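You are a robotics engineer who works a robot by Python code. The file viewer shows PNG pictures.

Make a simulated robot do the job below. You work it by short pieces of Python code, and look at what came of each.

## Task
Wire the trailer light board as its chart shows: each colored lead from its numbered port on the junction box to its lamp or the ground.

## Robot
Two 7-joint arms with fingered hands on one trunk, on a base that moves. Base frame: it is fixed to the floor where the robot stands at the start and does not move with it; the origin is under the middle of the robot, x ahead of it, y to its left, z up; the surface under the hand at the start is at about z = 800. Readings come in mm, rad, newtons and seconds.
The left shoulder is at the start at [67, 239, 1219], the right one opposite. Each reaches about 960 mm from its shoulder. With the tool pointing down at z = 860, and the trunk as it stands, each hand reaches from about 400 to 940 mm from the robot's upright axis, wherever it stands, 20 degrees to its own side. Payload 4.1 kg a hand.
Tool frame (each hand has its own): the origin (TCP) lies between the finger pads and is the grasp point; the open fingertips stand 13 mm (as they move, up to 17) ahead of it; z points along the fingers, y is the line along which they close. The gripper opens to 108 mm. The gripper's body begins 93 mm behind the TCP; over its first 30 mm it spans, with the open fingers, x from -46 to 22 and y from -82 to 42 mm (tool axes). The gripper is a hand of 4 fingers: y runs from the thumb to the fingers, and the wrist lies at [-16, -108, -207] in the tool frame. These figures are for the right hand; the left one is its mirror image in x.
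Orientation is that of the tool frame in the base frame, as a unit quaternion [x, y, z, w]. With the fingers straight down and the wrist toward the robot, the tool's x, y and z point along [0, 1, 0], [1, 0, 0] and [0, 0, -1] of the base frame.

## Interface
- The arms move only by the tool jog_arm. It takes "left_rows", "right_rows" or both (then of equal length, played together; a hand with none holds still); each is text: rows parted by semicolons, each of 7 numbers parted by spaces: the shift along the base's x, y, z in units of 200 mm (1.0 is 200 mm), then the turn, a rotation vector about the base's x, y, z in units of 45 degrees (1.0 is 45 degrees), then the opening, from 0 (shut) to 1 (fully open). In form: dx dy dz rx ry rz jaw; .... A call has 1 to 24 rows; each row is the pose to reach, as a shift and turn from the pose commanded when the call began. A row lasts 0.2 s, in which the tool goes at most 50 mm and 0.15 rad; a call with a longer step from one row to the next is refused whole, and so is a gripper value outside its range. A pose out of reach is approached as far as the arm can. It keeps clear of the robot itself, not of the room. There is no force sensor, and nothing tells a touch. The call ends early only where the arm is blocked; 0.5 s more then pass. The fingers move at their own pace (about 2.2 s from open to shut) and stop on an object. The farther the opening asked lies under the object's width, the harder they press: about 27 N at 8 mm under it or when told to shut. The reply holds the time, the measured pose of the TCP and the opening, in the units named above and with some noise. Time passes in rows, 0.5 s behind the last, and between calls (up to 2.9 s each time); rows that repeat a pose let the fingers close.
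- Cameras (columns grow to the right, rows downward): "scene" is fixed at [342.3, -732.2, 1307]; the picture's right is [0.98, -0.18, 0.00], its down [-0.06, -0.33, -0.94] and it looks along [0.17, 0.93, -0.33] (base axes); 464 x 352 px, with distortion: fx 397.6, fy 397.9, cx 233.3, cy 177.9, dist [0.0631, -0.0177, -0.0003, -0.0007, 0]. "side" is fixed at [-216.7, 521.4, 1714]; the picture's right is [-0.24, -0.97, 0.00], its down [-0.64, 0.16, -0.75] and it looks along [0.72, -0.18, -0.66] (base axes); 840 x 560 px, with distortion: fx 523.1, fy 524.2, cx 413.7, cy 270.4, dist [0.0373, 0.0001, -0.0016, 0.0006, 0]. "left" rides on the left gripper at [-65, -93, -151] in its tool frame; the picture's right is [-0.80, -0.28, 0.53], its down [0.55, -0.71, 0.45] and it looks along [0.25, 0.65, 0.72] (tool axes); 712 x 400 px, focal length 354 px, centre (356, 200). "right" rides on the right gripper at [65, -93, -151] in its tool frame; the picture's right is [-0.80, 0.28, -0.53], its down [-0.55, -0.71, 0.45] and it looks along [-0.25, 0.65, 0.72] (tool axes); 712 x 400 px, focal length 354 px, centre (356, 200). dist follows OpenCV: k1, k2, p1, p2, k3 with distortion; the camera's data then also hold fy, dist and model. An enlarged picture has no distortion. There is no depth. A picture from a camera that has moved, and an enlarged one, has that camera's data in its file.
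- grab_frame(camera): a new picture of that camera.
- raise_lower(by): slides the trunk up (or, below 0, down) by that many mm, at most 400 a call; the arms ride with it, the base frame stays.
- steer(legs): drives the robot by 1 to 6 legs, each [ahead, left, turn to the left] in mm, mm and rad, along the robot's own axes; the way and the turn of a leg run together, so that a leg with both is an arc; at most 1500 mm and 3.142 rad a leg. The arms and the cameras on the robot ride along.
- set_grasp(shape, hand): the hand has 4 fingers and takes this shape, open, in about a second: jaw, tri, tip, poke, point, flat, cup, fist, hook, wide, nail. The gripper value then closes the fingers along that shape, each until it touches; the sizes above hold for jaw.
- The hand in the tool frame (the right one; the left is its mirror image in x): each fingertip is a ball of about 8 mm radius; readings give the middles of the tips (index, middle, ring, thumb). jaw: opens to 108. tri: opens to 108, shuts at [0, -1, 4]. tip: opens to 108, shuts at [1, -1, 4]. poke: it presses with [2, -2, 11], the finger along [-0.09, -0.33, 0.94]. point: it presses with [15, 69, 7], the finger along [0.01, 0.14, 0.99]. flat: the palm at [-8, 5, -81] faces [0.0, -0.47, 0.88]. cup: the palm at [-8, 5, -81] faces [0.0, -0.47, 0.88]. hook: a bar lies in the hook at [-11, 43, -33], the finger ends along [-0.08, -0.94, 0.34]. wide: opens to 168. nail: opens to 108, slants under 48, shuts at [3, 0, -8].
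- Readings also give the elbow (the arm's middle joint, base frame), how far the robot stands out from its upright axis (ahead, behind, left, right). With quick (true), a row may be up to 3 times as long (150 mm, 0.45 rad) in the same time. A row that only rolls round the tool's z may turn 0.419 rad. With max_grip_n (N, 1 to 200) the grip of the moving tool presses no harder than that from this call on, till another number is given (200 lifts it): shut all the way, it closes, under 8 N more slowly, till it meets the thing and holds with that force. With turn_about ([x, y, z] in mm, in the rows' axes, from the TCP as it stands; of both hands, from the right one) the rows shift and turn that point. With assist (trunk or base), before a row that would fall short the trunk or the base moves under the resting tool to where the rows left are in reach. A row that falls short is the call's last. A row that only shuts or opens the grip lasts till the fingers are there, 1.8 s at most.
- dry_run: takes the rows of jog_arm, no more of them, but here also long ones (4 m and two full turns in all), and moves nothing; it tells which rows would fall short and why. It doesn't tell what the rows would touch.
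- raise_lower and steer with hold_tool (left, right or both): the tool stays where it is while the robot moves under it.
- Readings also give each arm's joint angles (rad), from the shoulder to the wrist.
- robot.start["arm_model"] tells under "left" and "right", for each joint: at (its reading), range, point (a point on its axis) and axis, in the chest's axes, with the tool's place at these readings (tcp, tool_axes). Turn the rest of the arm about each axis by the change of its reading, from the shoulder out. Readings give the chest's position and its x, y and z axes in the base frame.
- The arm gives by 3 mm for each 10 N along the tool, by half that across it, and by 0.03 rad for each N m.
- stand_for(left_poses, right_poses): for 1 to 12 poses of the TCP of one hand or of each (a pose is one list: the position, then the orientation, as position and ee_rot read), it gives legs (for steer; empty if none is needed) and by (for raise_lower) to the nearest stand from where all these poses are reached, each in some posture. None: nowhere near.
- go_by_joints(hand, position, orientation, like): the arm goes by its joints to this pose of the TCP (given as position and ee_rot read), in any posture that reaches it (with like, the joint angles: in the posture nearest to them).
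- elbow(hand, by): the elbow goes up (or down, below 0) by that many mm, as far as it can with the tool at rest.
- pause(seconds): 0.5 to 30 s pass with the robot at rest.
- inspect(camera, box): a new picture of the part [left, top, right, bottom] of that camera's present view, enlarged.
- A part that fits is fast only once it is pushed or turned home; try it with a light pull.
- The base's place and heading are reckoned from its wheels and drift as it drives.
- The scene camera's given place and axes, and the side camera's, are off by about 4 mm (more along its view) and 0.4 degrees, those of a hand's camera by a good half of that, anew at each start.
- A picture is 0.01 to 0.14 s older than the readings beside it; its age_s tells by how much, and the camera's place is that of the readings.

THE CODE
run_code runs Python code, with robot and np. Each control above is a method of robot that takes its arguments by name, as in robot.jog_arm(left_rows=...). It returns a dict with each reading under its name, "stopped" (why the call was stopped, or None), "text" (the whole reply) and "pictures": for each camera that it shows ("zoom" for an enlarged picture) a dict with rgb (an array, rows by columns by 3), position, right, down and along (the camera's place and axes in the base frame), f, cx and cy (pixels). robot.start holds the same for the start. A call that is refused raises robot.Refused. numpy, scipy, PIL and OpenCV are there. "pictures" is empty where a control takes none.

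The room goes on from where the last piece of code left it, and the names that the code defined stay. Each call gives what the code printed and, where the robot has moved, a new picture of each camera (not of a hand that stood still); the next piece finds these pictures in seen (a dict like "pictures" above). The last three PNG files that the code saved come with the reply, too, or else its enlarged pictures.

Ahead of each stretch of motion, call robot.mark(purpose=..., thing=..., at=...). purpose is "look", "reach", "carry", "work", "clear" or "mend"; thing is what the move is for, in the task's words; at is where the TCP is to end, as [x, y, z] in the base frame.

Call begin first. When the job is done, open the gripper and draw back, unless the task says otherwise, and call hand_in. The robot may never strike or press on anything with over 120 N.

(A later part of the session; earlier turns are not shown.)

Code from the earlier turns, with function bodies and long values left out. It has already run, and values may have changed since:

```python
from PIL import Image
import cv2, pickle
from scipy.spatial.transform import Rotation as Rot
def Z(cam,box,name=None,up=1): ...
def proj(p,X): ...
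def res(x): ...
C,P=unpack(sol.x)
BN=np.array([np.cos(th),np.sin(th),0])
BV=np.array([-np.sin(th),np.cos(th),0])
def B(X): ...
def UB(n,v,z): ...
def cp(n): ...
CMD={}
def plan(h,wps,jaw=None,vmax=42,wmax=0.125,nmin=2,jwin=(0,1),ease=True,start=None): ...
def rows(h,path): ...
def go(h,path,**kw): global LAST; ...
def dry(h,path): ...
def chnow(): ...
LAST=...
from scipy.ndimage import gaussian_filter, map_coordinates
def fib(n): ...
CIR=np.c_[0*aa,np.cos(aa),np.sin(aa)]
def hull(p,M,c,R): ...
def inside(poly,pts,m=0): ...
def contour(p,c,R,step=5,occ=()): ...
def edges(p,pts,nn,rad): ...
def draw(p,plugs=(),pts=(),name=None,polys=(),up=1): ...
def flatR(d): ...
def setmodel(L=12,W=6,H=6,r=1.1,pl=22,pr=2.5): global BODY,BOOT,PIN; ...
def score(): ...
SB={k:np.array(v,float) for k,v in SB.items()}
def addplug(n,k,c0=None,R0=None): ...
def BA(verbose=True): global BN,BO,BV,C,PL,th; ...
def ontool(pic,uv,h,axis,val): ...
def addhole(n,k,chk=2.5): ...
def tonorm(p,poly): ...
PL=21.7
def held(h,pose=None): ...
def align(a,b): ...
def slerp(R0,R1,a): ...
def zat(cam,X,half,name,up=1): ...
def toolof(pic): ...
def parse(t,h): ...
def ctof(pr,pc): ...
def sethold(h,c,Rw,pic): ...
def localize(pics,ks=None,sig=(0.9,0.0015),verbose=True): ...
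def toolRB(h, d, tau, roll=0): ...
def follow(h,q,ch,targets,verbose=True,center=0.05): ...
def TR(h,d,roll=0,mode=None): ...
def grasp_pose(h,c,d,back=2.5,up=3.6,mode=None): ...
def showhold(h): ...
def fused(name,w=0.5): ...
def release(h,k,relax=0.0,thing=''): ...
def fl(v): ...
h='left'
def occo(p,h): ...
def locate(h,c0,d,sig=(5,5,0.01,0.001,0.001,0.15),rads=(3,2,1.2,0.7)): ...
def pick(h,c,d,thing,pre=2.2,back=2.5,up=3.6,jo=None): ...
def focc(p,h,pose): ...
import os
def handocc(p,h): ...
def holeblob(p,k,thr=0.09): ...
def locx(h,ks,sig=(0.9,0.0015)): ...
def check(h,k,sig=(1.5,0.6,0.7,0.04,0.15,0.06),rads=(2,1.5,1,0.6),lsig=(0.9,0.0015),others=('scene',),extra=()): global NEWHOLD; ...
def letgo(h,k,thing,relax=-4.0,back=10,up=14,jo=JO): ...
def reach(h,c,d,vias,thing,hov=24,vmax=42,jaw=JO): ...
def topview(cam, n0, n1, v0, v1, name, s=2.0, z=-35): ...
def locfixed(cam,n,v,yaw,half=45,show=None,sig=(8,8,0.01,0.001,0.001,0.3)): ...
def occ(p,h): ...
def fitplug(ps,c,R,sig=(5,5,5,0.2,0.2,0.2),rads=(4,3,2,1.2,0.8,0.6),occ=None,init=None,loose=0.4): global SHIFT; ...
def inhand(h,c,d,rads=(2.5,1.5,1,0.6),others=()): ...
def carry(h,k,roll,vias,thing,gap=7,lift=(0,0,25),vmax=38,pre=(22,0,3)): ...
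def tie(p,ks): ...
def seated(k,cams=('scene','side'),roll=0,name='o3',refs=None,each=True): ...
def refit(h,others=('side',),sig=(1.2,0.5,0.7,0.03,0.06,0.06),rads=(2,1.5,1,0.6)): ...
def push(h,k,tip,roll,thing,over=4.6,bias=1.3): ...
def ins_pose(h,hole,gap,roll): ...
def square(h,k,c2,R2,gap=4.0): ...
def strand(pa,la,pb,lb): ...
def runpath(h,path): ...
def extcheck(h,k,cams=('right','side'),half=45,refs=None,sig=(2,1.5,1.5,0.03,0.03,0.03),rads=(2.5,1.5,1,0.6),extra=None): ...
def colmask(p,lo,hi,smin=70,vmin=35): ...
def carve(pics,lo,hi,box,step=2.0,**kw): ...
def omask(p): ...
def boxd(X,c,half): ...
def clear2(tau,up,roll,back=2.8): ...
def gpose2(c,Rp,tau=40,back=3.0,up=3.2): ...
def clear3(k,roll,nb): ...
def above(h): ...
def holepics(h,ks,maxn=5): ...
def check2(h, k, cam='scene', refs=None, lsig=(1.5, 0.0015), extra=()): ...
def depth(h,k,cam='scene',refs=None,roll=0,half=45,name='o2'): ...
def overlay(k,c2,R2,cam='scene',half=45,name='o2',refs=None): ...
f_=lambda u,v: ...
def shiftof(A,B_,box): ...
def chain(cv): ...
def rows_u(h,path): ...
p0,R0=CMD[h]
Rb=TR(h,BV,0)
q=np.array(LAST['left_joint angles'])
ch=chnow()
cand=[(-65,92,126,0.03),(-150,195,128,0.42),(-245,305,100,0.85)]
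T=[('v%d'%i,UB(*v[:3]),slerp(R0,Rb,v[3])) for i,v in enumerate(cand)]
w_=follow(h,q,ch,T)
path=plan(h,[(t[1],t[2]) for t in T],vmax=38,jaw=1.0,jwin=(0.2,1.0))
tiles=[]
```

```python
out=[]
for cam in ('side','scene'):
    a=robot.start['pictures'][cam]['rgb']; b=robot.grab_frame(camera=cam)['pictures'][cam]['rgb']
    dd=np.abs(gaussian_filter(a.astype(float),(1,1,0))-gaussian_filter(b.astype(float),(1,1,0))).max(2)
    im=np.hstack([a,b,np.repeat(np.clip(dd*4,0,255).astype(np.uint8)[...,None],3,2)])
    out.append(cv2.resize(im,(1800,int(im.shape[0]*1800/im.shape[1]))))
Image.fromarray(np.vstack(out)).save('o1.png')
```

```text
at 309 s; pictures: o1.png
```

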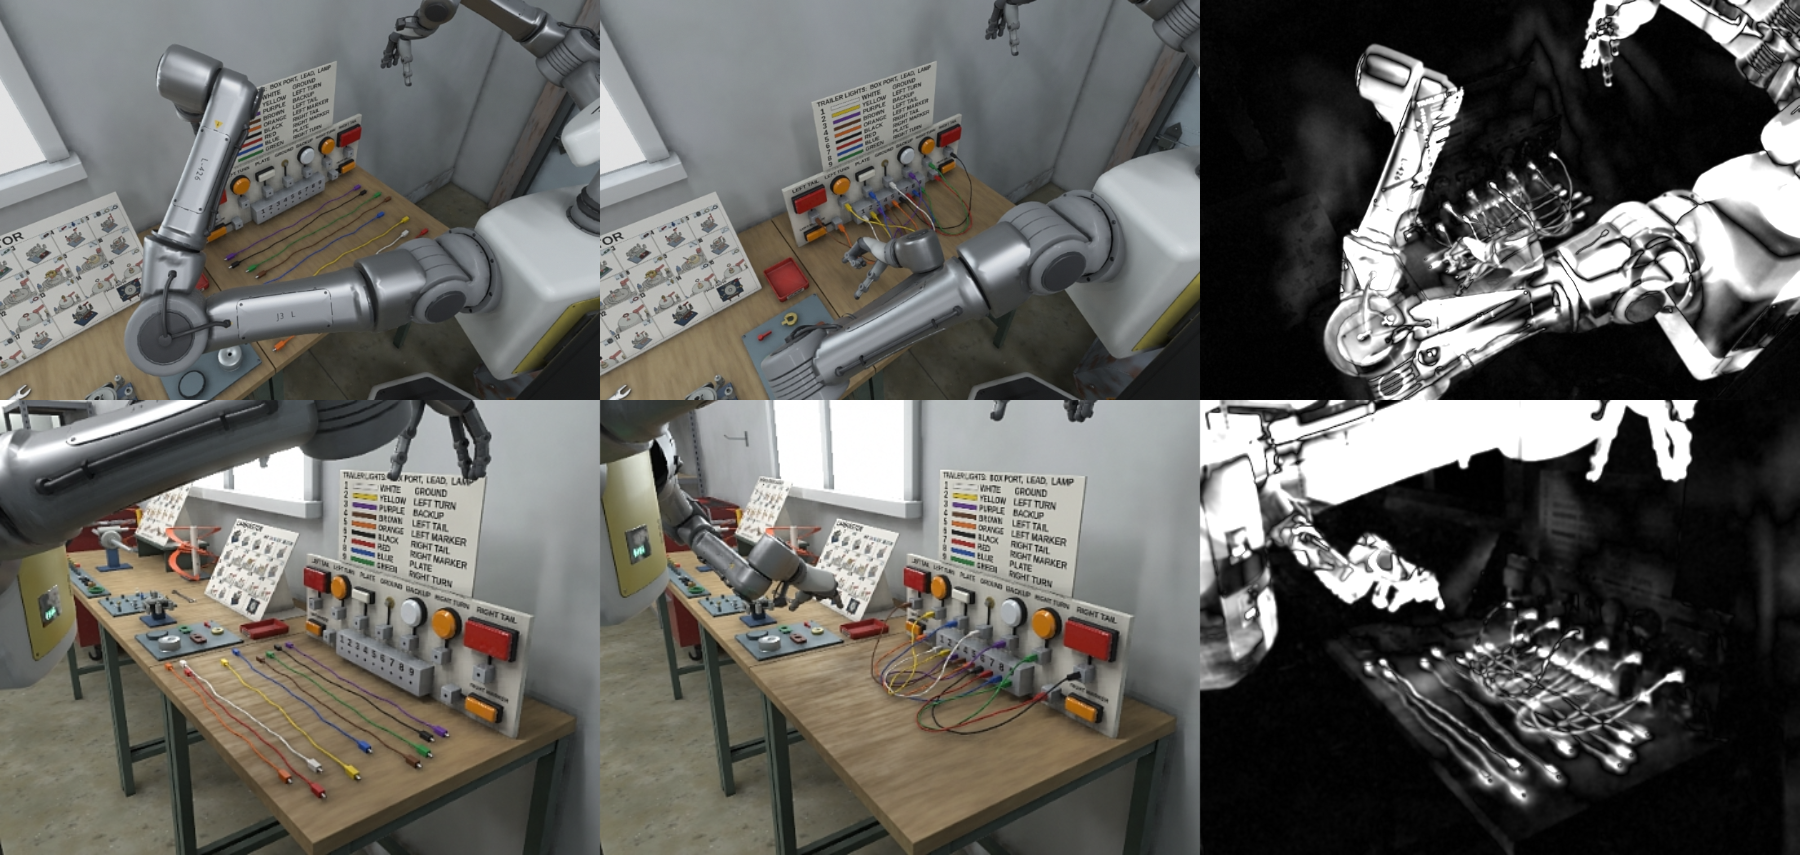

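Request:
hand_in()

```text
Handed in.
```

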